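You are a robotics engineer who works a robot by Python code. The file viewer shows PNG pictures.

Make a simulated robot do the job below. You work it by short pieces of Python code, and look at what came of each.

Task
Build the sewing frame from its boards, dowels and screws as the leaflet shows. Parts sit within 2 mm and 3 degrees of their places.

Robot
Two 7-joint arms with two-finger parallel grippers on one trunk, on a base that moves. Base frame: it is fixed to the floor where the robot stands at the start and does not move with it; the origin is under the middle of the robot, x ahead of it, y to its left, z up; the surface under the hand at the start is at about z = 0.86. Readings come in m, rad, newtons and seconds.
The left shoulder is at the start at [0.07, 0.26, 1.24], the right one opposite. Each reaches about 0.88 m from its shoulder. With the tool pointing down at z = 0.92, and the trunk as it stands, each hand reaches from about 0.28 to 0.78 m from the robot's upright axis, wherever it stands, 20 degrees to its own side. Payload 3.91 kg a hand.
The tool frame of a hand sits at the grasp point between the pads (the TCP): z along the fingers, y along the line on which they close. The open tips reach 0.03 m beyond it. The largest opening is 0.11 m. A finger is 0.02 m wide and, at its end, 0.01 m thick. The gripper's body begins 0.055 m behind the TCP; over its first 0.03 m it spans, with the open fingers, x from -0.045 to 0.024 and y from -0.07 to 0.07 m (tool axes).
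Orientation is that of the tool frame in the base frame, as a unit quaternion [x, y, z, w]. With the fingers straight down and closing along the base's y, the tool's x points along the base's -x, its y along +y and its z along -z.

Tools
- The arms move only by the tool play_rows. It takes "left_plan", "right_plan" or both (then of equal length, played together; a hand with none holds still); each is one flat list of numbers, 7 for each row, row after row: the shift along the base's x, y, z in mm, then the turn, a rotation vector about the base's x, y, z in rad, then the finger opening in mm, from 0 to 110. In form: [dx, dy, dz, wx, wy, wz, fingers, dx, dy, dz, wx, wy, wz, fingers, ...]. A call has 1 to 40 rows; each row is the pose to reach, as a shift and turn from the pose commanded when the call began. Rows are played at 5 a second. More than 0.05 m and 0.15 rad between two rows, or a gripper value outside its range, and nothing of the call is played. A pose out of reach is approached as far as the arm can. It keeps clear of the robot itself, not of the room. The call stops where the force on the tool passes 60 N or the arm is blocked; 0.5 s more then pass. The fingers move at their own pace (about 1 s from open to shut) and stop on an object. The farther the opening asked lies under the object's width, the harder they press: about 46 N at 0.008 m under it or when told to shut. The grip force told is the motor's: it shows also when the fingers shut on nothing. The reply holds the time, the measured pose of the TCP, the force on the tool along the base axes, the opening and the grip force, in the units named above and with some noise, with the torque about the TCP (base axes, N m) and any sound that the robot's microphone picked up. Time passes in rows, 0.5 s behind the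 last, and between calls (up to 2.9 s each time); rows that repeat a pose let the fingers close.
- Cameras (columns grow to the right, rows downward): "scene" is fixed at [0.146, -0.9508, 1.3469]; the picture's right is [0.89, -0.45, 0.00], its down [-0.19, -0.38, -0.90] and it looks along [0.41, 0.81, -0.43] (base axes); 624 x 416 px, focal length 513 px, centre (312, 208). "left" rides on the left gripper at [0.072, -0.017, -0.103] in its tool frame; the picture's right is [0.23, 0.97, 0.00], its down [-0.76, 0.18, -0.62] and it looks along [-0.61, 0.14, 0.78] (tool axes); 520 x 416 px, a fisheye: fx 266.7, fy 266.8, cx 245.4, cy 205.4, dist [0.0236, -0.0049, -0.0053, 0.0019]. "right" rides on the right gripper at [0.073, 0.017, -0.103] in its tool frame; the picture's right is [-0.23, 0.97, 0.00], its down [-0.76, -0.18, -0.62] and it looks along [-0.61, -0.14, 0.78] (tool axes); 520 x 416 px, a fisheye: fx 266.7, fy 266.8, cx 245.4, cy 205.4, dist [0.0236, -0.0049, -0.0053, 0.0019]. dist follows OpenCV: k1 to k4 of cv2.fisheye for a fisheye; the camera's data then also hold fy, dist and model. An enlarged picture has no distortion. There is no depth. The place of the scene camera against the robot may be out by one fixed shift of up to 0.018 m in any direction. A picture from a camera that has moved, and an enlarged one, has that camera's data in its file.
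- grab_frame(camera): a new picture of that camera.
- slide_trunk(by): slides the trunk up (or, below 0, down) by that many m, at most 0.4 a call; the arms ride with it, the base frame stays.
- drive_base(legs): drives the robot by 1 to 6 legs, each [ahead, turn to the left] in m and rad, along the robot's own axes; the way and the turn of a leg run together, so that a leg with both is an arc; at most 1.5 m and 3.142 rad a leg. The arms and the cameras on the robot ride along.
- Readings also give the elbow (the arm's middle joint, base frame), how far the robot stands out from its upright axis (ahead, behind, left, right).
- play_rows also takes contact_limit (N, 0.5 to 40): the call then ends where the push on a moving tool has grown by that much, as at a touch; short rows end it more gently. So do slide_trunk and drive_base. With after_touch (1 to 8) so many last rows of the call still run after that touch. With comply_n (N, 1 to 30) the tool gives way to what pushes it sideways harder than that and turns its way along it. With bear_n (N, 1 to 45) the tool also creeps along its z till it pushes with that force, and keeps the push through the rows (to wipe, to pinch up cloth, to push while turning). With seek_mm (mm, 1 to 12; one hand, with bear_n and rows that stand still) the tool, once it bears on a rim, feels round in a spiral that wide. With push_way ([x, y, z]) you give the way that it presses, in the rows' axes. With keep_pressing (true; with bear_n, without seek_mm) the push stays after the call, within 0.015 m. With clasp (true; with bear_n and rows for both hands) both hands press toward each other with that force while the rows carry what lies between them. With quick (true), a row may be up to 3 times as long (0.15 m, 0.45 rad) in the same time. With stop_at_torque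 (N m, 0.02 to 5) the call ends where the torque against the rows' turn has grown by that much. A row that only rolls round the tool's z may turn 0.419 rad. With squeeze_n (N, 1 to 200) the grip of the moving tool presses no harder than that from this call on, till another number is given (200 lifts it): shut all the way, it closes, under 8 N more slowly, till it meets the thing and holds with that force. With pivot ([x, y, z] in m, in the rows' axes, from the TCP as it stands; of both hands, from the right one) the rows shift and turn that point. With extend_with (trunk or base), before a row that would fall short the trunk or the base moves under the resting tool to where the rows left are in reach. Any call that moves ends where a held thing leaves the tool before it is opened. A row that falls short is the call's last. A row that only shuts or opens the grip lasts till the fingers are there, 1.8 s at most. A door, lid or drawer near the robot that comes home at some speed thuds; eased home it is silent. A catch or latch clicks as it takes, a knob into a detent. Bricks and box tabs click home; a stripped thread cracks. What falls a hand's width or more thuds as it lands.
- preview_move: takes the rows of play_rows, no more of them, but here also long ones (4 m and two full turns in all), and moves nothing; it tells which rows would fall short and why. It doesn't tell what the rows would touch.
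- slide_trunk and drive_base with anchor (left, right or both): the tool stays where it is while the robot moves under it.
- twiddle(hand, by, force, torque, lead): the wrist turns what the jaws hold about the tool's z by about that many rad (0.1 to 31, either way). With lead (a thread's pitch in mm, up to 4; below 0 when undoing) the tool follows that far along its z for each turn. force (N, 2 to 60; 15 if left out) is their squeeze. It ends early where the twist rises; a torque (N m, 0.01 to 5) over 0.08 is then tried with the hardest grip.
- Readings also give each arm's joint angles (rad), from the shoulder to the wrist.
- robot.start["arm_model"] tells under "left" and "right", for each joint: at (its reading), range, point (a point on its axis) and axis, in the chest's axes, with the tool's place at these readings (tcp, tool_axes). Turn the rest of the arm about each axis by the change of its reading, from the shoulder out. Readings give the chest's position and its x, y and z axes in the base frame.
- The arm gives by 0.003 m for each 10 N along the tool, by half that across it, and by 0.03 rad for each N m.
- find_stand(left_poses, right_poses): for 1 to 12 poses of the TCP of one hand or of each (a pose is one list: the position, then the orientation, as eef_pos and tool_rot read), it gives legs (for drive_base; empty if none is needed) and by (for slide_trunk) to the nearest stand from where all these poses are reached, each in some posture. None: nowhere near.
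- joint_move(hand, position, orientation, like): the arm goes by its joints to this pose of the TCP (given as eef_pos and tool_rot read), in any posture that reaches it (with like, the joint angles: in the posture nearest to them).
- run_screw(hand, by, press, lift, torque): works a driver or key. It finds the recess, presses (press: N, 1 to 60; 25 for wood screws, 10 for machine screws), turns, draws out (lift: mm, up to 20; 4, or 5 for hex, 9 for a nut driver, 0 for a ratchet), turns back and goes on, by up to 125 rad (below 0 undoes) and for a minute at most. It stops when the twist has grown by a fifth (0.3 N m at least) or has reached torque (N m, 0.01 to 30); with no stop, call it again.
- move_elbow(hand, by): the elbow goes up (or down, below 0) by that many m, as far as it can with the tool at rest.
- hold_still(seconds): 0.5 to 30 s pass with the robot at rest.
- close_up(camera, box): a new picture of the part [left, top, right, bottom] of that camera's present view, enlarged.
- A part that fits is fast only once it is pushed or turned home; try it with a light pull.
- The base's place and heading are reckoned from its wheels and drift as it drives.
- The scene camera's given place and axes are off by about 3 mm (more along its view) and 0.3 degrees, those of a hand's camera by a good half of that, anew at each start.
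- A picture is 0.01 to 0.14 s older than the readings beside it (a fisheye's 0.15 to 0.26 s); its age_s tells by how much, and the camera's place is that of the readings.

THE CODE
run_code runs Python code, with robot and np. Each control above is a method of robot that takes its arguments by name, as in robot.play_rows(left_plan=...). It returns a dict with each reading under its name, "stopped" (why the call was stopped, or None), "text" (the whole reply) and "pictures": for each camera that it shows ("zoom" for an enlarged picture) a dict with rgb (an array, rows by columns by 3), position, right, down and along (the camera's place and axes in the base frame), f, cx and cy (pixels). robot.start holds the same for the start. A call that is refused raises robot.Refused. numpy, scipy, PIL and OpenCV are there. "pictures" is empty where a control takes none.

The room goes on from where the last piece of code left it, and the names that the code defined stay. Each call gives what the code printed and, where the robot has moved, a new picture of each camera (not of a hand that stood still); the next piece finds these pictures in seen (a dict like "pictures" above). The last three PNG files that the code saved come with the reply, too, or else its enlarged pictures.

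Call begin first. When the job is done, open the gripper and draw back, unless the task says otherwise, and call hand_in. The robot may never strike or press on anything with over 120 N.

Request:
begin()

```text
The code runs in /workdir/runs/start0.
t: 0.0
left_eef_pos: [0.6137, 0.153, 1.1952]
left_tool_rot: [0.0, 1.0, 0.0, 0.0]
left_force: [0.1, 0.2, -0.4]
left_wrist_torque: [0.04, -0.04, 0.0]
left_finger_gap: 0.1097
left_grasp_force: 0.1
left_joint angles: [2.168, 0.084, -2.129, 1.072, -1.459, 0.75, 2.428]
left_elbow: [0.3935, 0.2657, 1.4374]
right_eef_pos: [0.4943, -0.3046, 1.1729]
right_tool_rot: [0.001, 1.0, 0.0, 0.0]
right_force: [-0.3, -0.5, 0.7]
right_wrist_torque: [0.01, -0.01, 0.0]
right_finger_gap: 0.1099
right_grasp_force: 0.0
right_joint angles: [2.288, 0.667, -2.009, 1.85, -1.459, 0.536, 2.66]
right_elbow: [0.3162, -0.4733, 1.4351]
trunk travel left (down, up): [-0.75, 0.19]
robot x, y, heading: [0.0012, -0.0, 0.004]
stands out: [0.668, 0.284, 0.349, 0.55]
chest position: [0.0005, 0.0, 1.2395]
chest axes: [[1.0, 0.0, -0.0002], [0.0, 1.0, 0.0001], [0.0002, -0.0001, 1.0]]
at 0 s; pictures: scene, right, left
```

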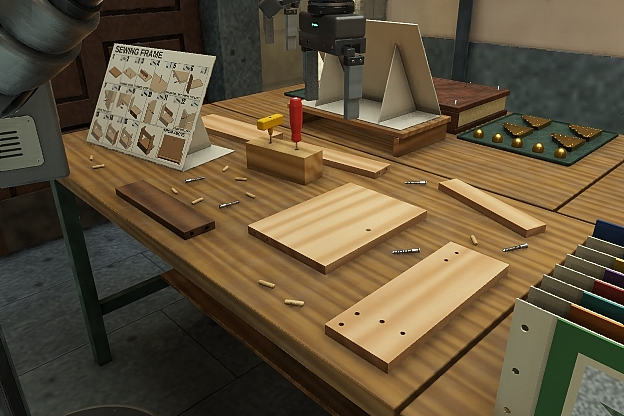

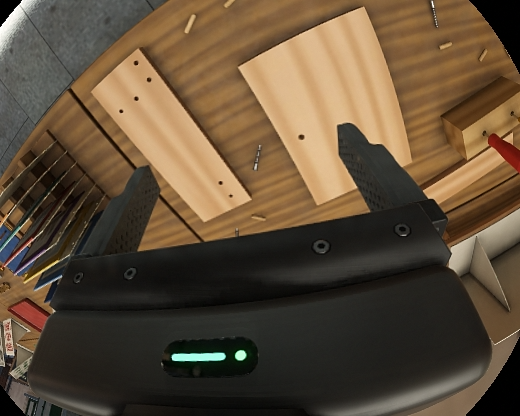

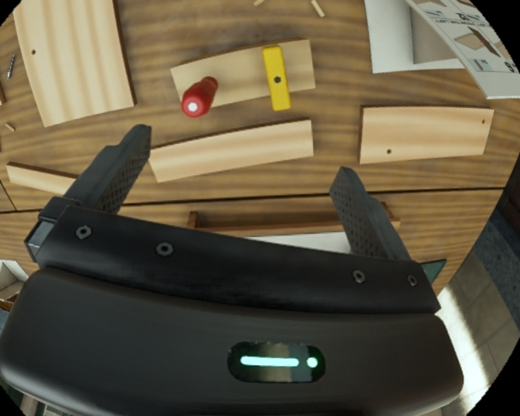

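```python
r=robot.close_up(camera="scene", box=[80,35,220,175])
print(r['text'])
print(robot.start.keys())
print(robot.start['arm_model'])
for k,v in robot.start['pictures'].items():
    print(k,{a:b for a,b in v.items() if a!='rgb'})
```

```text
2.97 times; it has an f, cx and cy of its own
dict_keys(['stopped', 'text', 't', 'left_eef_pos', 'left_tool_rot', 'left_force', 'left_wrist_torque', 'left_finger_gap', 'left_grasp_force', 'left_joint angles', 'left_elbow', 'right_eef_pos', 'right_tool_rot', 'right_force', 'right_wrist_torque', 'right_finger_gap', 'right_grasp_force', 'right_joint angles', 'right_elbow', 'trunk travel left (down, up)', 'robot x, y, heading', 'stands out', 'chest position', 'chest axes', 'pictures', 'arm_model'])
{'left': {'at': [2.16787, 0.08447, -2.12843, 1.07163, -1.45997, 0.75049, 2.42793], 'range': [[-1.15192, 2.96706], [-0.40143, 2.56563], [-2.56563, 2.56563], [0.03491, 2.51327], [-1.46608, 1.46608], [-2.00713, 2.00713], [-3.00197, 3.00197]], 'point': [[0.0698, 0.1879, 0.0001], [0.0698, 0.2603, 0.0001], [0.1633, 0.2699, 0.0637], [0.3926, 0.266, 0.1998], [0.574, 0.1179, 0.2022], [0.614, 0.1526, 0.1455], [0.614, 0.1525, 0.0905]], 'axis': [[0.0, -1.0, 0.0001], [-0.5623, 0.0001, 0.8269], [-0.824, -0.0844, -0.5603], [0.4402, 0.5273, -0.7268], [-0.5526, -0.4788, -0.6822], [-0.6546, 0.7559, -0.0003], [-0.0003, 0.0001, 1.0]], 'slides': [False, False, False, False, False, False, False], 'tcp': [0.614, 0.1525, -0.0445], 'tool_axes': [[-1.0, 0.0, -0.0003], [0.0, 1.0, -0.0001], [0.0003, -0.0001, -1.0]]}, 'right': {'at': [2.2876, 0.66741, -2.0087, 1.84935, -1.45997, 0.53494, 2.65971], 'range': [[-1.15192, 2.96706], [-0.40143, 2.56563], [-2.56563, 2.56563], [0.03491, 2.51327], [-1.46608, 1.46608], [-2.00713, 2.00713], [-3.00197, 3.00197]], 'point': [[0.0698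, -0.1877, 0.0001], [0.0698, -0.26, 0.0001], [0.137, -0.3303, 0.0587], [0.3155, -0.4722, 0.1969], [0.4579, -0.2863, 0.1906], [0.4929, -0.3047, 0.1239], [0.4928, -0.3047, 0.0689]], 'axis': [[0.0, -1.0, 0.0001], [0.6571, -0.0001, -0.7538], [0.5921, -0.6189, 0.5161], [-0.3972, 0.3332, 0.8551], [0.762, -0.3995, 0.5096], [0.4643, 0.8857, 0.0], [-0.0002, 0.0001, -1.0]], 'slides': [False, False, False, False, False, False, False], 'tcp': [0.4928, -0.3047, -0.0661], 'tool_axes': [[-1.0, 0.001, 0.0002], [0.001, 1.0, 0.0001], [-0.0002, 0.0001, -1.0]]}}
scene {'position': array([ 0.146 , -0.9508,  1.3469]), 'right': array([ 0.893 , -0.4501,  0.    ]), 'down': array([-0.1936, -0.384 , -0.9028]), 'along': array([ 0.4064,  0.8062, -0.43  ]), 'f': 513.0, 'cx': 312.0, 'cy': 208.0, 'age_s': 0.103}
right {'position': array([ 0.4211, -0.2873,  1.2774]), 'right': array([ 0.228 ,  0.9737, -0.0012]), 'down': array([ 0.7623, -0.1776,  0.6224]), 'along': array([ 0.6058, -0.1428, -0.7827]), 'f': 266.7, 'cx': 245.4, 'cy': 205.4, 'fy': 266.8, 'dist': array([ 0.0236, -0.0049, -0.0053,  0.0019]), 'model': 'fisheye', 'age_s': 0.169}
left {'position': array([0.5421, 0.1338, 1.2976]), 'right': array([-0.2272,  0.9738,  0.0023]), 'down': array([0.7618, 0.1764, 0.6233]), 'along': array([ 0.6065,  0.1434, -0.782 ]), 'f': 266.7, 'cx': 245.4, 'cy': 205.4, 'fy': 266.8, 'dist': array([ 0.0236, -0.0049, -0.0053,  0.0019]), 'model': 'fisheye', 'age_s': 0.211}
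at 0 s; pictures: 002_zoom.png
```

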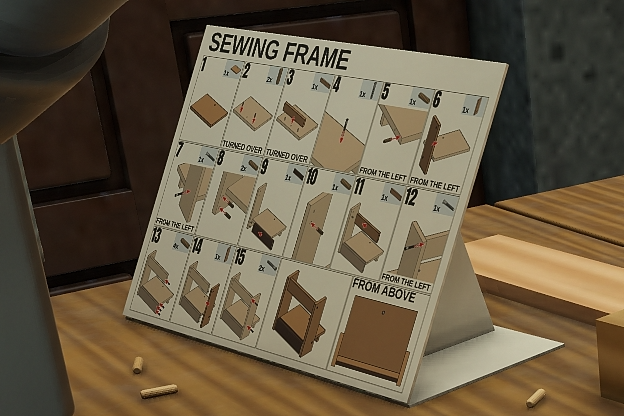

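```python
from PIL import Image
import cv2
def save(name,rgb,scale=1):
    im=Image.fromarray(np.asarray(rgb).astype(np.uint8))
    if scale!=1: im=im.resize((int(im.width*scale),int(im.height*scale)),Image.LANCZOS)
    im.save(name)
for i,b in enumerate([[100,52,165,100],[145,56,210,104],[85,85,165,140]]):
    r=robot.close_up(camera="scene", box=b)
    print(r['text'])
    save(f'z{i}.png',r['pictures']['zoom']['rgb'],2)
```

```text
8.67 times; it has an f, cx and cy of its own
8.67 times; it has an f, cx and cy of its own
7.56 times; it has an f, cx and cy of its own
at 0 s; pictures: z0.png, z1.png, z2.png
```

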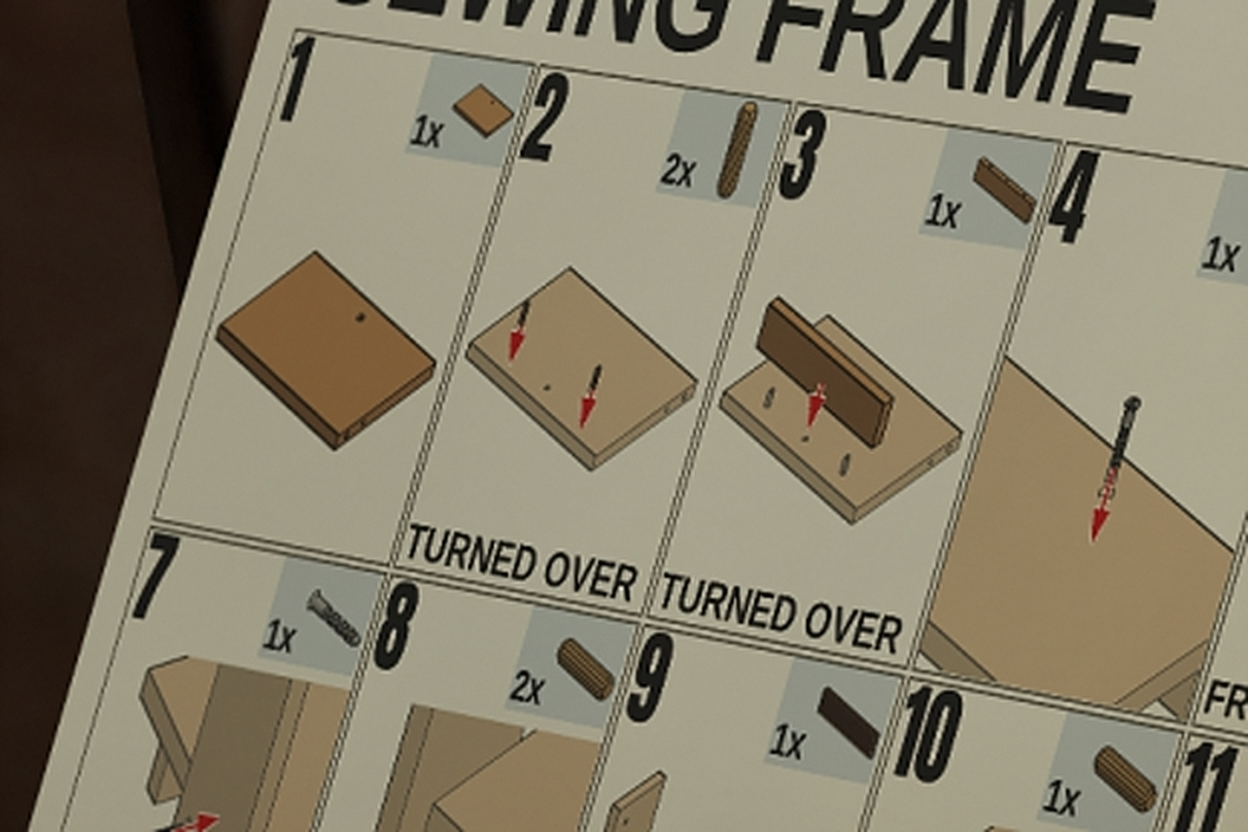

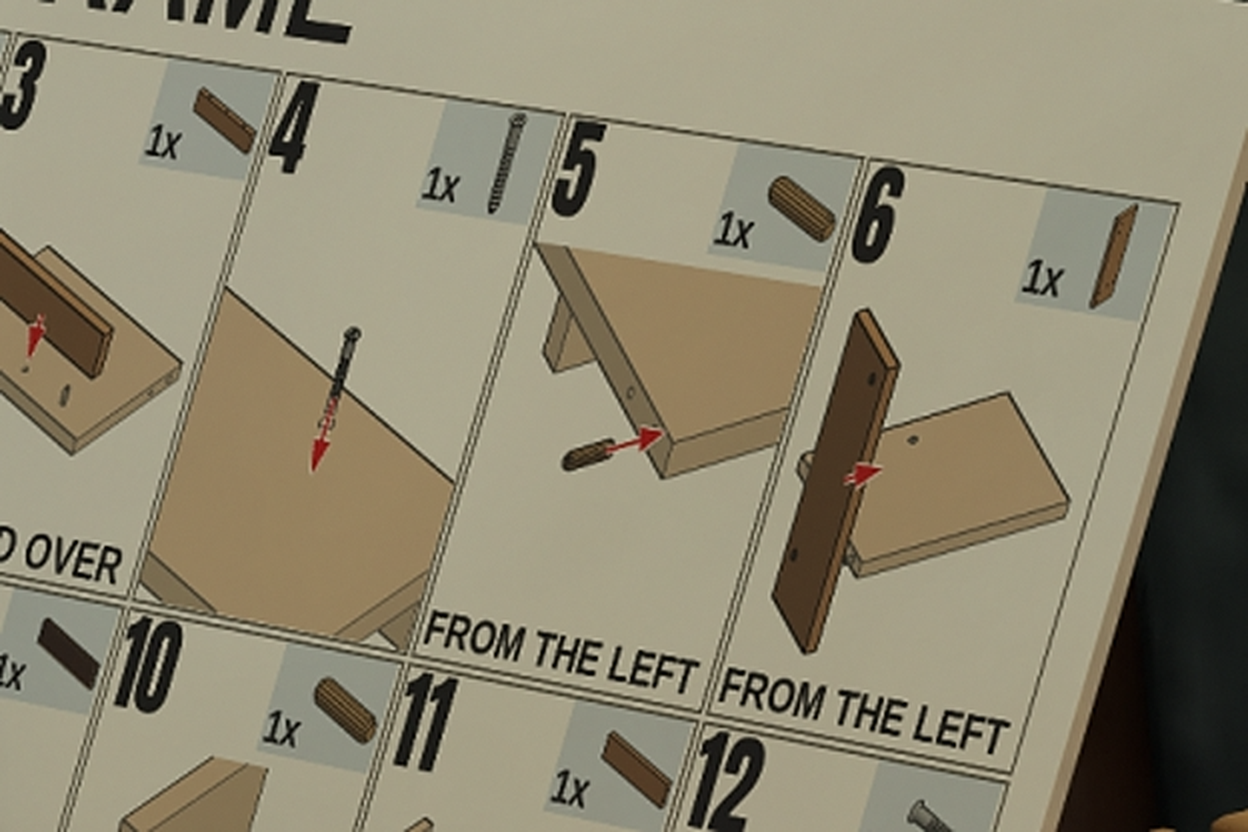

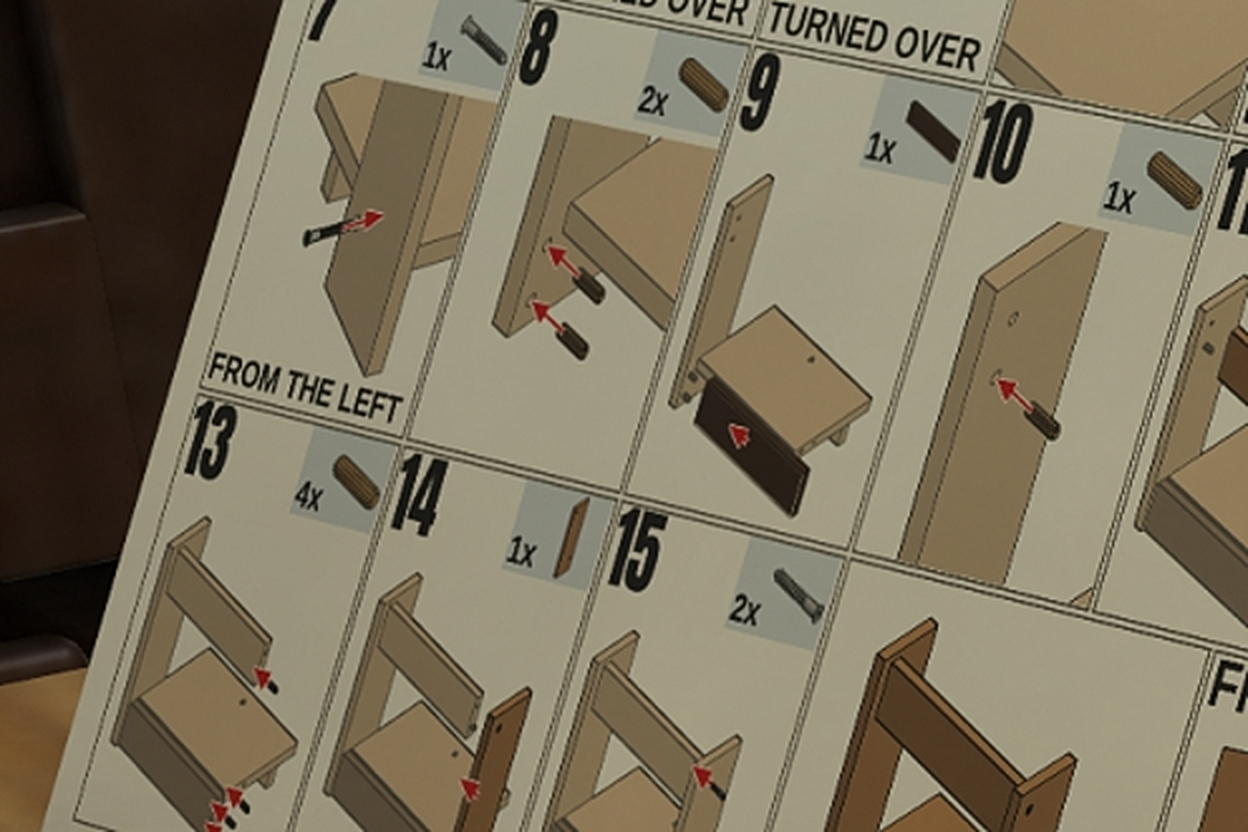

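```python
for i,b in enumerate([[145,88,210,136],[83,115,153,165],[128,120,198,172]]):
    r=robot.close_up(camera="scene", box=b)
    print(r['text'])
    save(f'z{i}.png',r['pictures']['zoom']['rgb'],2)
```

```text
8.67 times; it has an f, cx and cy of its own
8.32 times; it has an f, cx and cy of its own
8.00 times; it has an f, cx and cy of its own
at 0 s; pictures: z0.png, z1.png, z2.png
```

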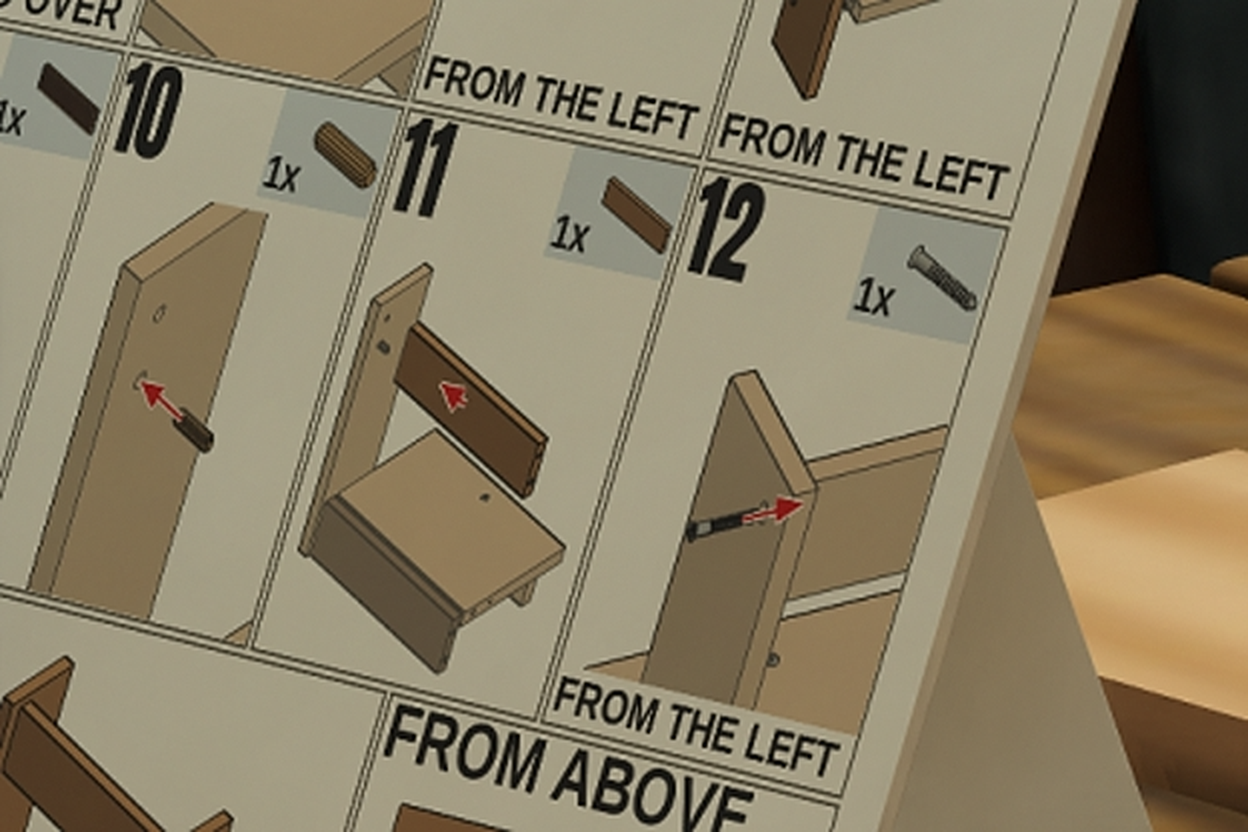

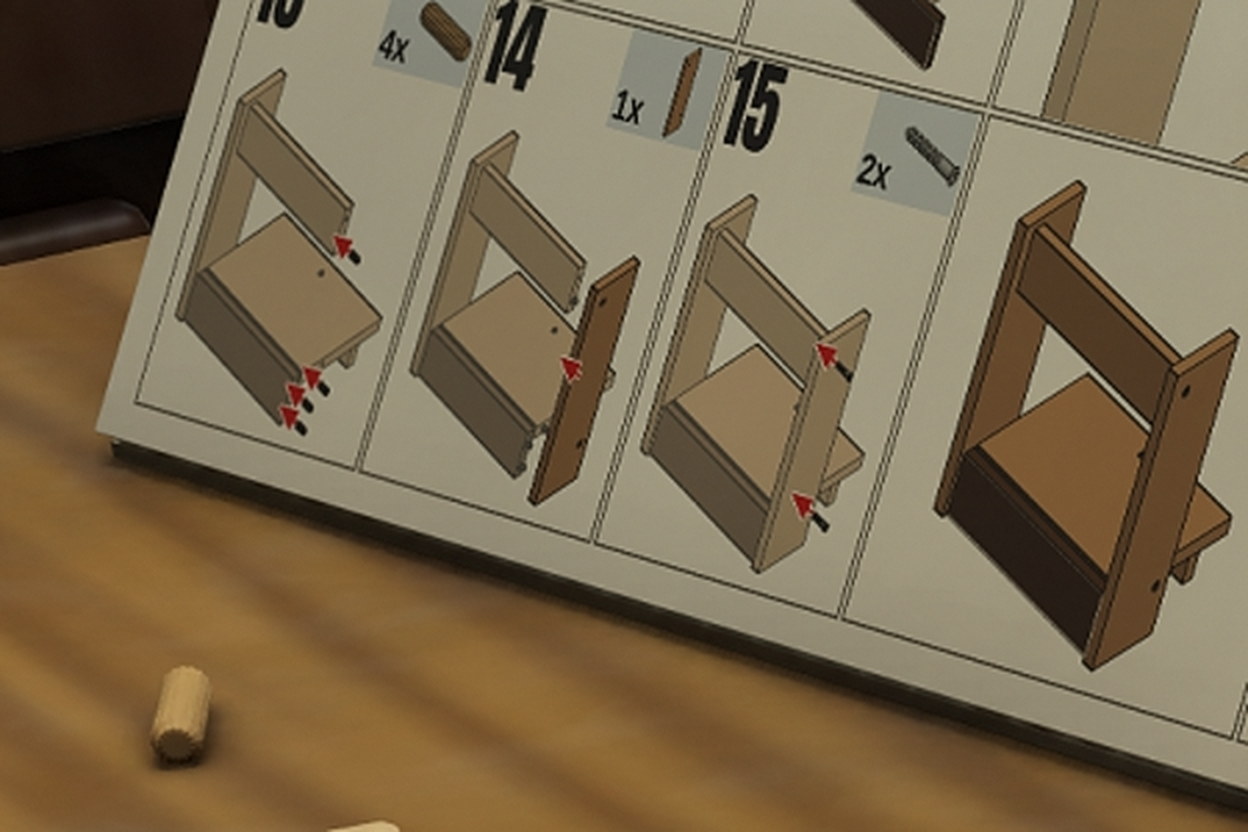

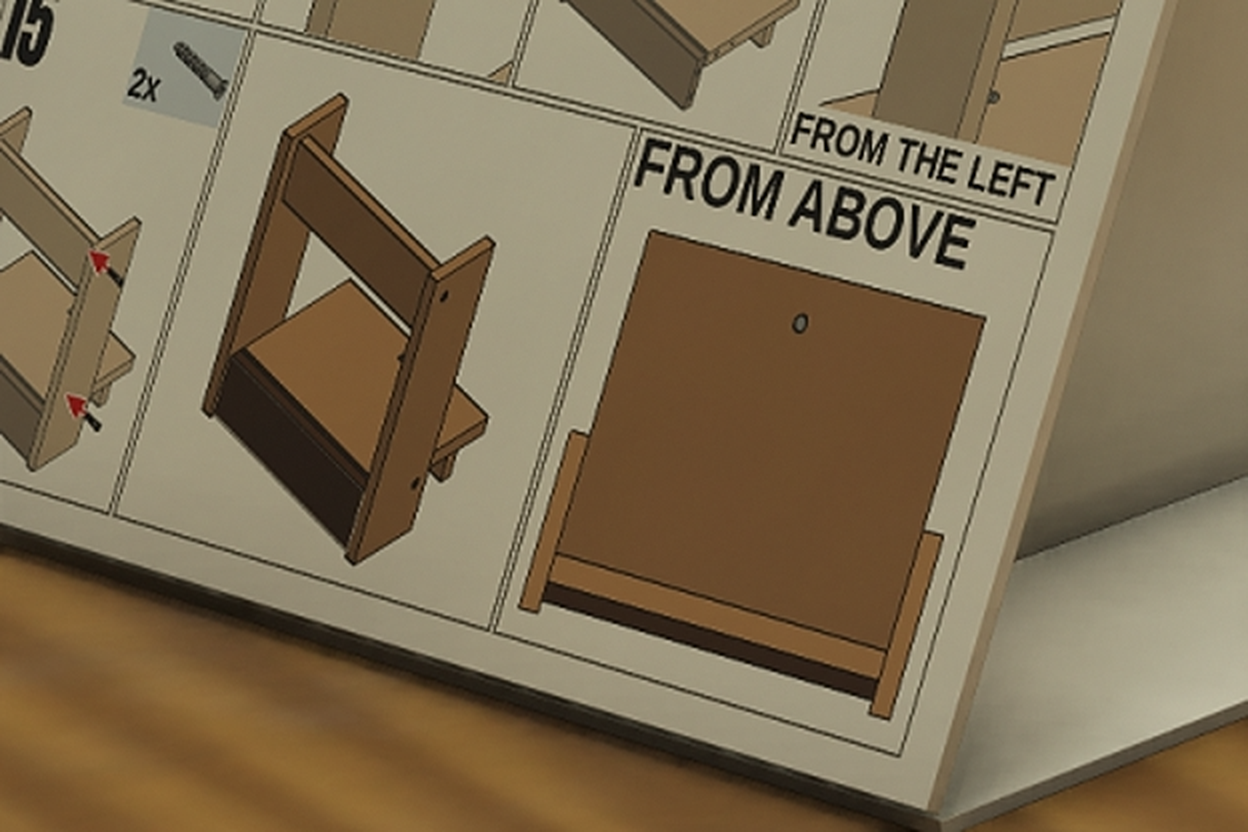

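```python
import time
from scipy.spatial.transform import Rotation as Rot
np.set_printoptions(precision=4,suppress=True,linewidth=160)
def proj(c,P):
    P=np.asarray(P,float); d=P-c['position']
    x=d@c['right'];y=d@c['down'];z=d@c['along']
    if c.get('model')=='fisheye':
        r=np.hypot(x,y)+1e-12; th=np.arctan2(r,z); k=c['dist']
        td=th*(1+k[0]*th**2+k[1]*th**4+k[2]*th**6+k[3]*th**8)
        return np.stack([c['cx']+c['f']*td*x/r,c['cy']+c['fy']*td*y/r],-1)
    return np.stack([c['cx']+c['f']*x/z,c['cy']+c.get('fy',c['f'])*y/z],-1)
def ray(c,uv):
    uv=np.asarray(uv,float)
    x=(uv[...,0]-c['cx'])/c['f'];y=(uv[...,1]-c['cy'])/c.get('fy',c['f'])
    if c.get('model')=='fisheye':
        td=np.hypot(x,y)+1e-12; th=td.copy(); k=c['dist']
        for _ in range(20):
            th=td/(1+k[0]*th**2+k[1]*th**4+k[2]*th**6+k[3]*th**8)
        s=np.sin(th)/td; v=np.stack([x*s,y*s,np.cos(th)],-1)
    else:
        v=np.stack([x,y,np.ones_like(x)],-1); v/=np.linalg.norm(v,axis=-1,keepdims=True)
    return v@np.array([c['right'],c['down'],c['along']])
def onz(c,uv,z):
    d=ray(c,uv); t=(z-c['position'][2])/d[...,2]
    return c['position']+d*t[...,None]
for i,b in enumerate([[80,130,280,240],[240,150,440,290],[370,160,570,290]]):
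    r=robot.close_up(camera="scene", box=b)
    print(r['text'])
    save(f'z{i}.png',r['pictures']['zoom']['rgb'],2)
```

```text
3.12 times; it has an f, cx and cy of its own
2.97 times; it has an f, cx and cy of its own
3.12 times; it has an f, cx and cy of its own
at 0 s; pictures: z0.png, z1.png, z2.png
```

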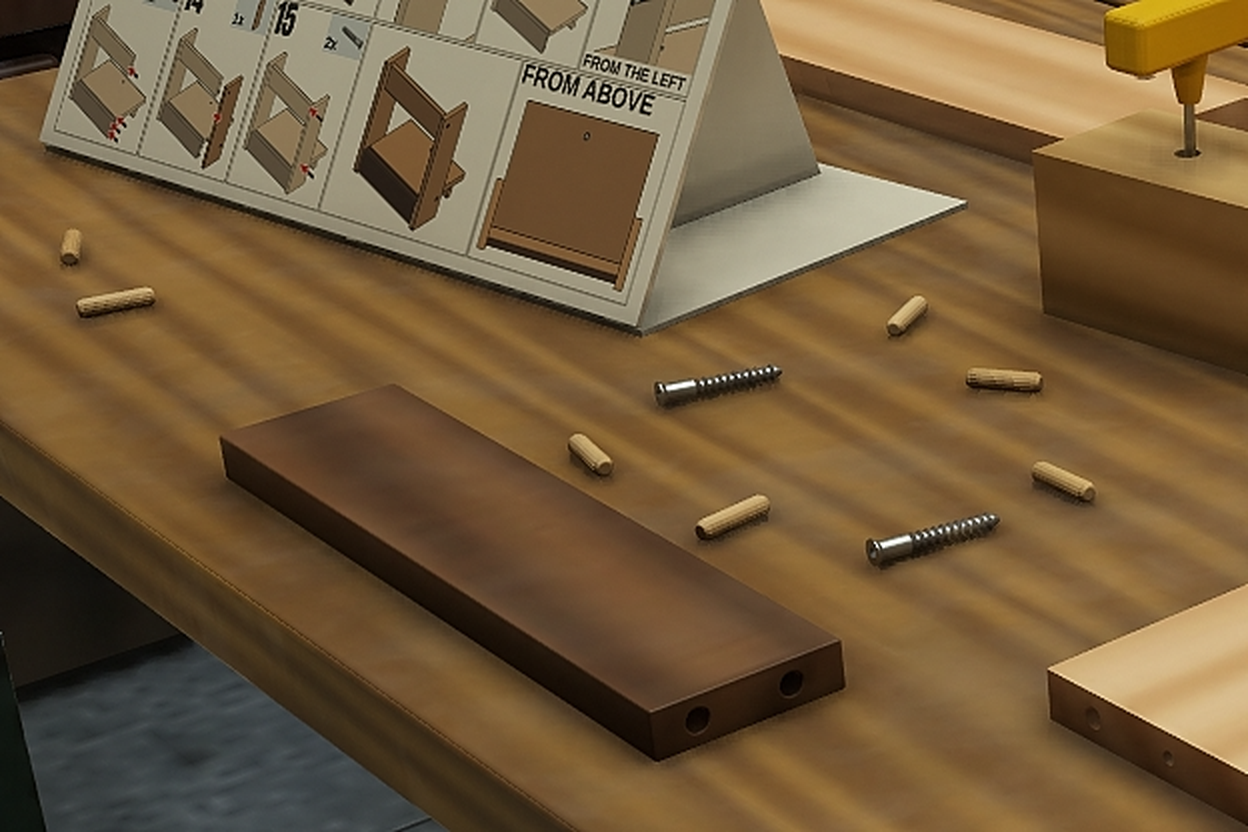

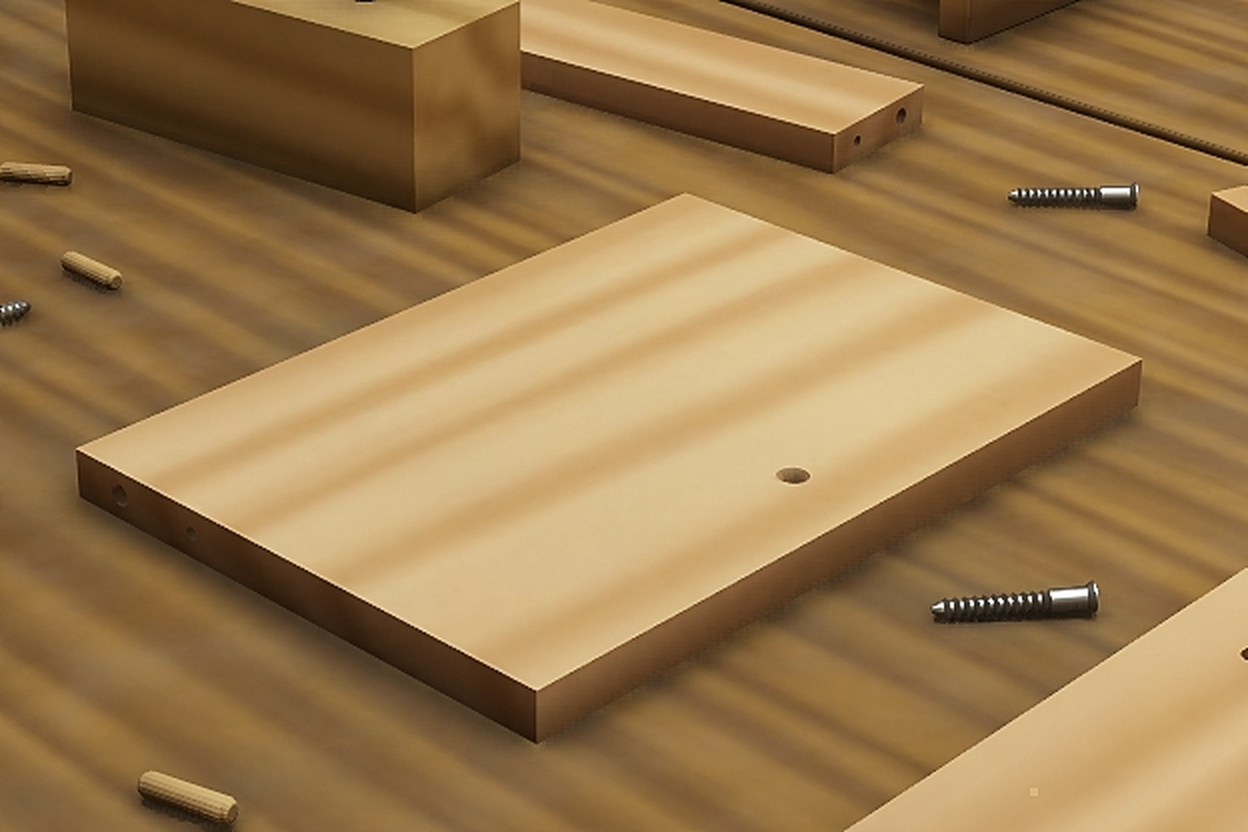

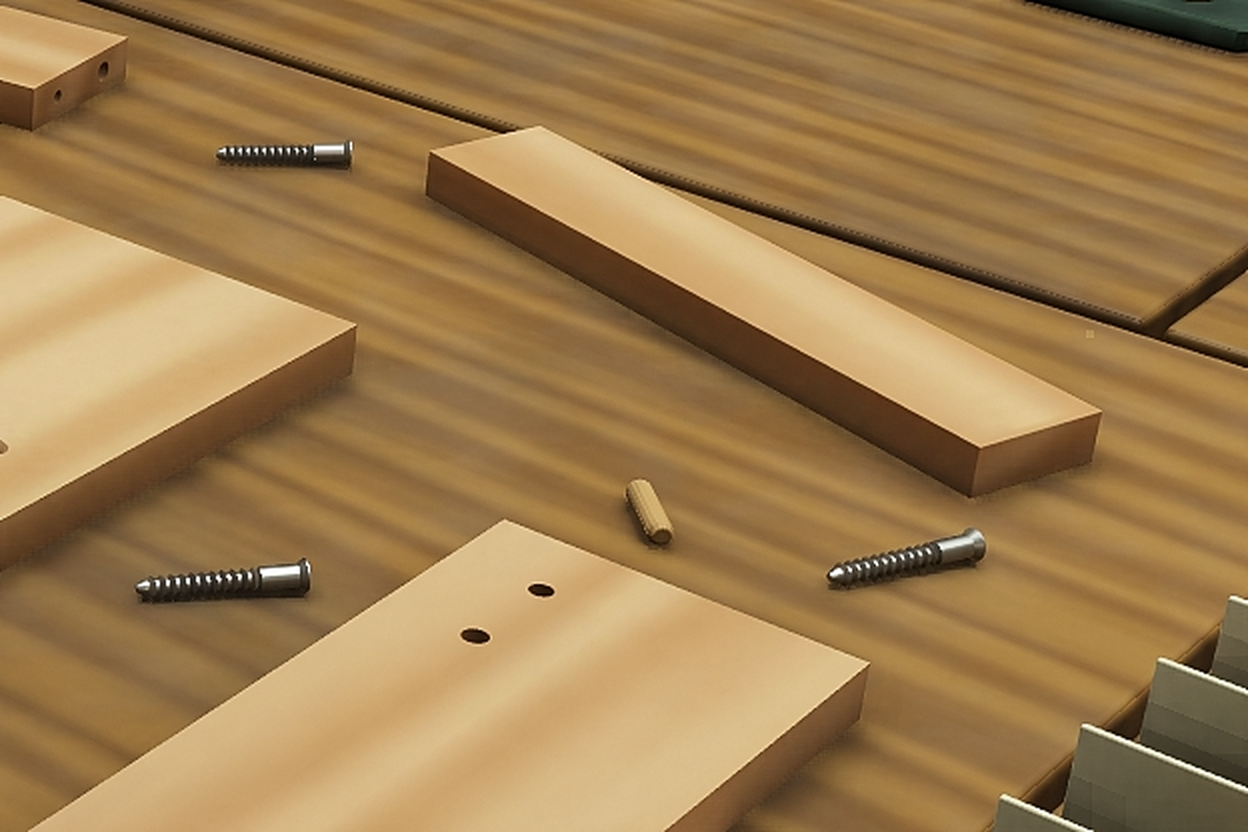

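```python
def ortho(c,x0,x1,y0,y1,z,res=0.001,grid=0.05):
    # picture: up = +x, left = +y
    xs=np.arange(x1,x0,-res); ys=np.arange(y1,y0,-res)
    X,Y=np.meshgrid(xs,ys,indexing='ij')
    P=np.stack([X,Y,np.full_like(X,z)],-1)
    uv=proj(c,P).astype(np.float32)
    im=cv2.remap(np.ascontiguousarray(c['rgb']),uv[...,0],uv[...,1],cv2.INTER_CUBIC)
    im[((P-c['position'])@c['along'])<0]=0
    if grid:
        ov=im.copy()
        for x in np.arange(np.ceil(x0/grid)*grid,x1,grid):
            r=int(round((x1-x)/res)); cv2.line(ov,(0,r),(im.shape[1],r),(0,255,255),1)
        for y in np.arange(np.ceil(y0/grid)*grid,y1,grid):
            q=int(round((y1-y)/res)); cv2.line(ov,(q,0),(q,im.shape[0]),(0,255,255),1)
        im=cv2.addWeighted(im,0.75,ov,0.25,0)
        for x in np.arange(np.ceil(x0/grid)*grid,x1,grid):
            r=int(round((x1-x)/res)); cv2.putText(im,f'{x:.3f}'.rstrip('0'),(2,r-2),0,0.4,(0,255,255),1)
        for y in np.arange(np.ceil(y0/grid)*grid,y1,grid):
            q=int(round((y1-y)/res)); cv2.putText(im,f'{y:.3f}'.rstrip('0'),(q+2,12),0,0.4,(0,255,255),1)
    return im
S0=robot.start['pictures']
save('z0.png',ortho(S0['scene'],0.2,1.0,-0.7,0.7,0.86,0.0011))
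save('z1.png',ortho(S0['left'],0.2,1.0,-0.7,0.7,0.86,0.0011))
save('z2.png',ortho(S0['right'],0.2,1.0,-0.7,0.7,0.86,0.0011))
```

```text
at 0 s; pictures: z0.png, z1.png, z2.png
```

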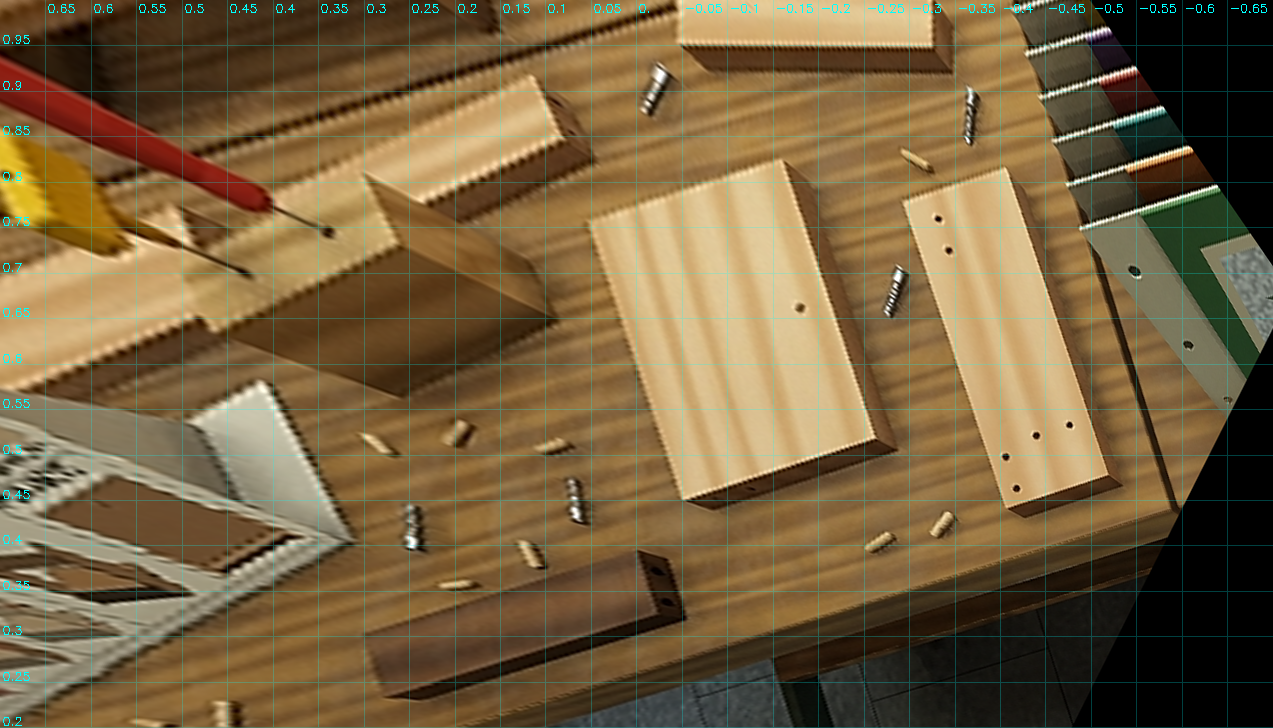

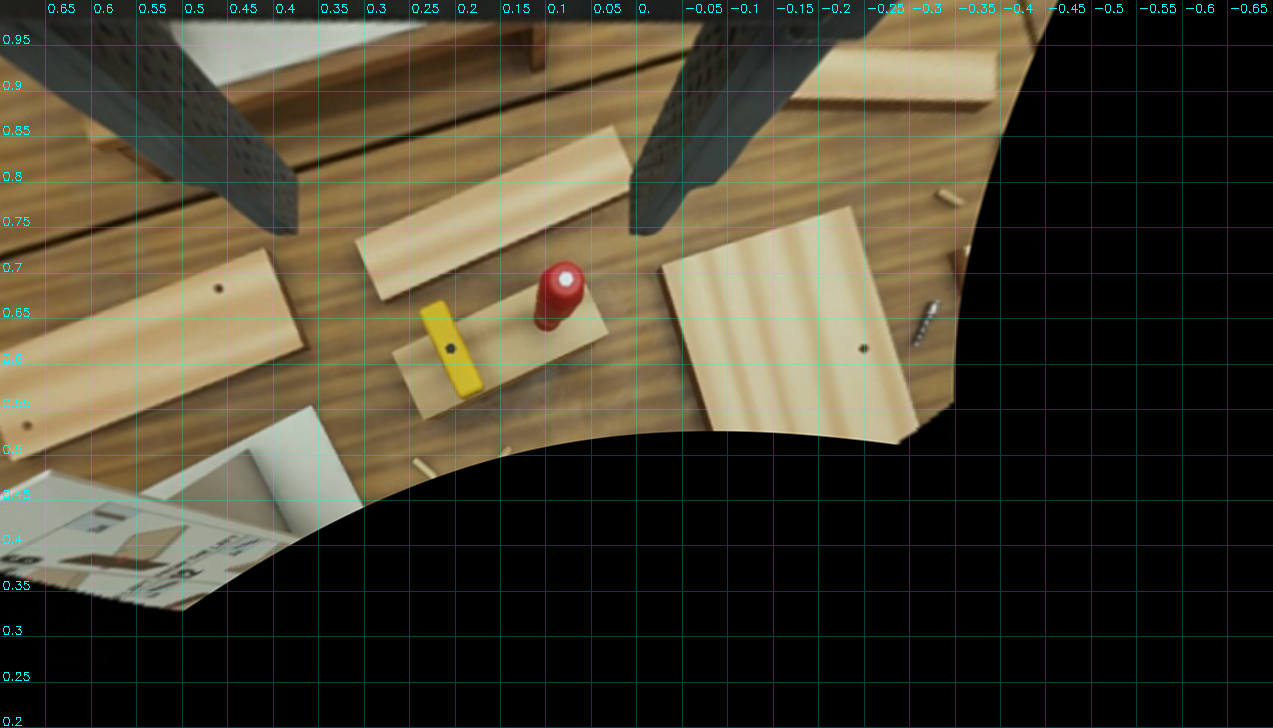

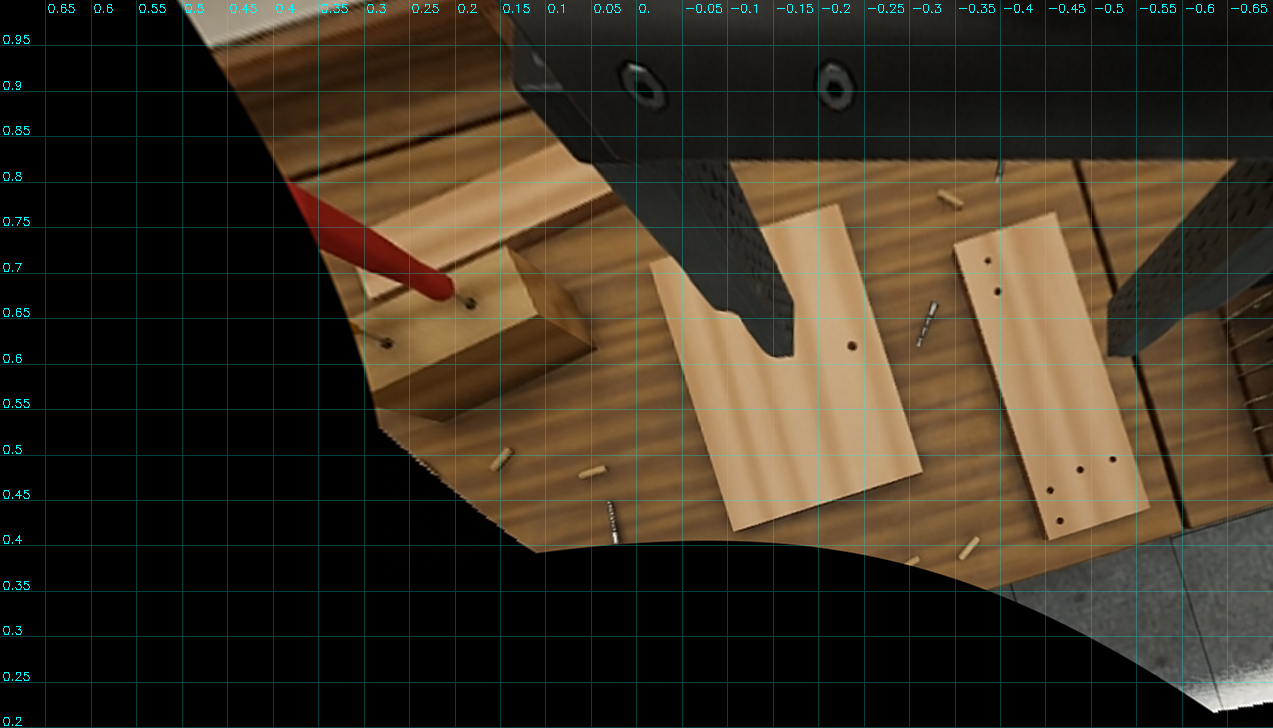

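```python
lib = r'''
import numpy as np, cv2, time, pickle
from PIL import Image
from scipy.spatial.transform import Rotation as Rot, Slerp
from scipy.optimize import least_squares
A=lambda *a: np.array(a[0] if len(a)==1 else a,float)
def unit(v):
    v=np.asarray(v,float); return v/np.linalg.norm(v)
RV=lambda v: Rot.from_rotvec(np.asarray(v,float)).as_matrix()
LOG=lambda R: Rot.from_matrix(R).as_rotvec()
QU=lambda R: Rot.from_matrix(R).as_quat()
rad=np.radians; deg=np.degrees
EX,EY,EZ=np.eye(3)
def Rzx(z,x):
    z=unit(z); x=np.asarray(x,float); x=unit(x-z*(x@z)); return np.stack([x,np.cross(z,x),z],1)
def Rzy(z,y):
    z=unit(z); y=np.asarray(y,float); y=unit(y-z*(y@z)); return np.stack([np.cross(y,z),y,z],1)
def hdir(a): return A(np.cos(rad(a)),np.sin(rad(a)),0)
def Rdown(yaw=0,tilt=0):
    # yaw (deg): heading in which the camera looks; tilt>0: fingers point forward
    f=hdir(yaw); t=rad(tilt)
    return Rzx(f*np.sin(t)-EZ*np.cos(t), -f*np.cos(t)-EZ*np.sin(t))
def upd(r):
    global ST
    for k,v in r.items():
        if k not in('pictures',): ST[k]=v
    return r
def pose(h): return A(ST[h+'_eef_pos']),Rot.from_quat(ST[h+'_tool_rot']).as_matrix()
def joints(h): return A(ST[h+'_joint angles'])
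def show(h=None):
    for k in ([h] if h else ['left','right']):
        p,R=pose(k)
        print(k,'p',p,'z',R[:,2].round(3),'x',R[:,0].round(3),'F',ST[k+'_force'],'T',ST[k+'_wrist_torque'],'gap',ST[k+'_finger_gap'],'gf',ST[k+'_grasp_force'],'q',joints(k).round(2))
def extra(r):
    keys=('t:','left_','right_','trunk travel','robot x','stands out','chest ')
    return ' | '.join(l for l in r['text'].split('\n') if l.strip() and not l.startswith(keys))
def fk(h,q,full=False):
    m=AM[h]; R=np.eye(3); t=np.zeros(3); pts=[];axs=[]
    for i in range(7):
        a=A(m['axis'][i]);a=a/np.linalg.norm(a);p=A(m['point'][i])
        pts.append(R@p+t);axs.append(R@a)
        Ri=RV(a*(q[i]-m['at'][i])); t=R@(p-Ri@p)+t; R=R@Ri
    p=R@A(m['tcp'])+t; Rt=R@A(m['tool_axes']).T
    if full: return p,Rt,np.array(pts),np.array(axs)
    return p,Rt
def chest(): return A(ST['chest position']),A(ST['chest axes']).T
def ik(h,p,R,q0=None,ch=None,margin=0.03,it=80):
    c,Rc=ch if ch is not None else chest()
    p=Rc.T@(A(p)-c); R=Rc.T@R
    rg=A(AM[h]['range']); lo=rg[:,0]+margin; hi=rg[:,1]-margin
    q=np.clip(joints(h) if q0 is None else A(q0),lo,hi)
    for _ in range(it):
        pp,RR,pts,axs=fk(h,q,True)
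        e=np.r_[p-pp,0.2*LOG(R@RR.T)]
        if np.linalg.norm(e)<2e-4: break
        J=np.vstack([np.cross(axs,pp-pts).T,0.2*axs.T])
        act=np.ones(7,bool)
        for _ in range(3):
            Jm=J*act
            dq=Jm.T@np.linalg.solve(Jm@Jm.T+2e-4*np.eye(6),e)
            bad=((q<=lo+1e-6)&(dq<0))|((q>=hi-1e-6)&(dq>0))
            if not bad.any(): break
            act&=~bad
        s=np.abs(dq).max()
        if s>0.3: dq*=0.3/s
        q=np.clip(q+dq,lo,hi)
    return q,np.linalg.norm(e)
def qmargin(h,q):
    rg=A(AM[h]['range']); return np.minimum(q-rg[:,0],rg[:,1]-q).min()
def iks(h,p,R,n=12,ch=None,seed=0,margin=0.03):
    rs=np.random.RandomState(seed); rg=A(AM[h]['range']); out=[]
    for i in range(n):
        q0=joints(h) if i==0 else rg[:,0]+(rg[:,1]-rg[:,0])*rs.uniform(0.15,0.85,7)
        q,e=ik(h,p,R,q0,ch,margin)
        if e<1e-3: out.append(q)
    return out
def links(h,q,ch=None):
    c,Rc=ch if ch is not None else chest()
    p,R,pts,axs=fk(h,q,True); return np.vstack([pts,p])@Rc.T+c
def mkrows(h,way,g,step,astep,hold=0):
    p0,R0=pose(h); rows=[]; pp,RR=p0,R0
    for (p,R) in way:
        p=pp if p is None else A(p); R=RR if R is None else R
        w=LOG(R@RR.T)
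        n=max(1,int(np.ceil(np.linalg.norm(p-pp)/step-1e-6)),int(np.ceil(np.linalg.norm(w)/astep-1e-6)))
        for i in range(1,n+1):
            s=i/n; rows.append((pp+(p-pp)*s,RV(w*s)@RR))
        pp,RR=p,R
    rows+= [rows[-1]]*hold
    return rows
def flat(h,rows,g,ref=None):
    p0,R0=ref if ref is not None else pose(h); out=[]
    for (p,R) in rows: out+=list((p-p0)*1000)+list(LOG(R@R0.T))+[g]
    return [float(x) for x in out]
def play(h,plan,quiet=False,**kw):
    r=upd(robot.play_rows(**{h+'_plan':plan},**kw))
    e=extra(r)
    if (r['stopped'] or e) and not quiet: print('  [%s] stopped=%s | %s'%(h,r['stopped'],e))
    return r
def path(h,way,g=None,step=0.03,astep=0.12,hold=0,quiet=False,**kw):
    if g is not None: GR[h]=g
    rows=mkrows(h,way,GR[h],step,astep,hold); ref=pose(h)
    while rows:
        k=len(rows) if len(rows)<=40 else 30
        r=play(h,flat(h,rows[:k],GR[h],ref),quiet,**kw); ref=rows[k-1]; rows=rows[k:]
        if r['stopped']: break
    return r
def mv(h,p=None,R=None,**kw): return path(h,[(p,R)],**kw)
def rel(h,d=(0,0,0),w=(0,0,0),**kw):
    p,R=pose(h); return mv(h,p+A(d),RV(w)@R,**kw)
def grip(h,g,n=2,**kw):
    GR[h]=g; return play(h,[0,0,0,0,0,0,g]*n,**kw)
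def still(t=0.5): return upd(robot.hold_still(seconds=t))
def jm(h,p,R,like=None):
    kw={} if like is None else {'like':[float(x) for x in like]}
    r=upd(robot.joint_move(hand=h,position=[float(x) for x in p],orientation=[float(x) for x in QU(R)],**kw))
    e=extra(r)
    if r['stopped'] or e: print('  [jm %s] stopped=%s | %s'%(h,r['stopped'],e))
    return r
def prev(h,way):
    r=robot.preview_move(**{h+'_plan':flat(h,[(A(p),R) for p,R in way],GR[h])}); return r['text']
def err(h,p,R):
    pp,RR=pose(h); return (A(p)-pp)*1000,deg(LOG(R@RR.T))
'''
open('lib1.py','w').write(lib); exec(lib)
AM=robot.start['arm_model']; ST={}; upd(robot.start); GR={'left':110,'right':110}
for i in range(4):
    r=still(0.5); show()
print(r['text'])
for h in ['left','right']: print(links(h,joints(h)))
```

```text
left p [0.6137 0.1529 1.1952] z [ 0.  0. -1.] x [-1.  0.  0.] F [0.4, 0.0, 0.8] T [-0.01, -0.02, 0.02] gap 0.1097 gf 0.0 q [ 2.17  0.08 -2.13  1.07 -1.46  0.75  2.43]
right p [ 0.4943 -0.3046  1.1729] z [ 0.  0. -1.] x [-1.  0.  0.] F [-0.1, 0.0, 0.1] T [0.01, 0.0, -0.01] gap 0.1099 gf 0.2 q [ 2.29  0.67 -2.01  1.85 -1.46  0.54  2.66]
left p [0.6137 0.153  1.1952] z [ 0.  0. -1.] x [-1.  0.  0.] F [0.5, 0.1, 0.6] T [-0.04, 0.05, -0.01] gap 0.1097 gf 0.1 q [ 2.17  0.08 -2.13  1.07 -1.46  0.75  2.43]
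right p [ 0.4943 -0.3046  1.1729] z [ 0.  0. -1.] x [-1.     0.002  0.   ] F [0.3, 0.1, 0.1] T [-0.01, -0.04, -0.02] gap 0.1099 gf 0.0 q [ 2.29  0.67 -2.01  1.85 -1.46  0.54  2.66]
left p [0.6137 0.153  1.1952] z [ 0.  0. -1.] x [-1.  0.  0.] F [-0.3, 0.7, -0.1] T [0.0, 0.02, 0.03] gap 0.1097 gf 0.1 q [ 2.17  0.08 -2.13  1.07 -1.46  0.75  2.43]
right p [ 0.4943 -0.3046  1.1729] z [ 0.  0. -1.] x [-1.     0.002  0.   ] F [-0.7, -0.4, 0.6] T [-0.03, -0.01, -0.03] gap 0.1099 gf 0.3 q [ 2.29  0.67 -2.01  1.85 -1.46  0.54  2.66]
left p [0.6137 0.153  1.1952] z [ 0.  0. -1.] x [-1.  0.  0.] F [0.4, 0.1, 0.7] T [0.0, -0.01, 0.02] gap 0.1097 gf 0.1 q [ 2.17  0.08 -2.13  1.07 -1.46  0.75  2.43]
right p [ 0.4943 -0.3046  1.1729] z [ 0.  0. -1.] x [-1.     0.002  0.   ] F [-0.6, 0.0, -0.9] T [-0.01, 0.01, 0.0] gap 0.1099 gf 0.0 q [ 2.29  0.67 -2.01  1.85 -1.46  0.54  2.66]
t: 2.0
left_eef_pos: [0.6137, 0.153, 1.1952]
left_tool_rot: [0.0, 1.0, 0.0, 0.0]
left_force: [0.4, 0.1, 0.7]
left_mean force: [-0.42, -0.03, 0.36]
left_wrist_torque: [0.0, -0.01, 0.02]
left_finger_gap: 0.1097
left_grasp_force: 0.1
left_joint angles: [2.168, 0.084, -2.129, 1.072, -1.459, 0.75, 2.428]
left_elbow: [0.3935, 0.2657, 1.4374]
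right_eef_pos: [0.4943, -0.3046, 1.1729]
right_tool_rot: [0.001, 1.0, 0.0, 0.0]
right_force: [-0.6, 0.0, -0.9]
right_mean force: [0.04, -0.31, -0.03]
right_wrist_torque: [-0.01, 0.01, 0.0]
right_finger_gap: 0.1099
right_grasp_force: 0.0
right_joint angles: [2.288, 0.667, -2.009, 1.85, -1.459, 0.536, 2.66]
right_elbow: [0.3162, -0.4733, 1.4351]
trunk travel left (down, up): [-0.75, 0.19]
robot x, y, heading: [0.0012, -0.0, 0.004]
stands out: [0.668, 0.284, 0.349, 0.55]
chest position: [0.0005, 0.0, 1.2395]
chest axes: [[1.0, 0.0, -0.0002], [0.0, 1.0, 0.0001], [0.0002, -0.0001, 1.0]]
[[0.0703 0.1879 1.2396]
 [0.0703 0.2603 1.2396]
 [0.1638 0.2698 1.3032]
 [0.3931 0.2658 1.4393]
 [0.5745 0.1176 1.4415]
 [0.6145 0.1523 1.3848]
 [0.6145 0.1523 1.3298]
 [0.6146 0.1524 1.1948]]
[[ 0.0703 -0.1877  1.2396]
 [ 0.0703 -0.26    1.2396]
 [ 0.1375 -0.3303  1.2982]
 [ 0.316  -0.4721  1.4364]
 [ 0.4583 -0.2861  1.43  ]
 [ 0.4933 -0.3044  1.3633]
 [ 0.4932 -0.3044  1.3083]
 [ 0.4931 -0.3043  1.1733]]
at 2 s; pictures: scene
```

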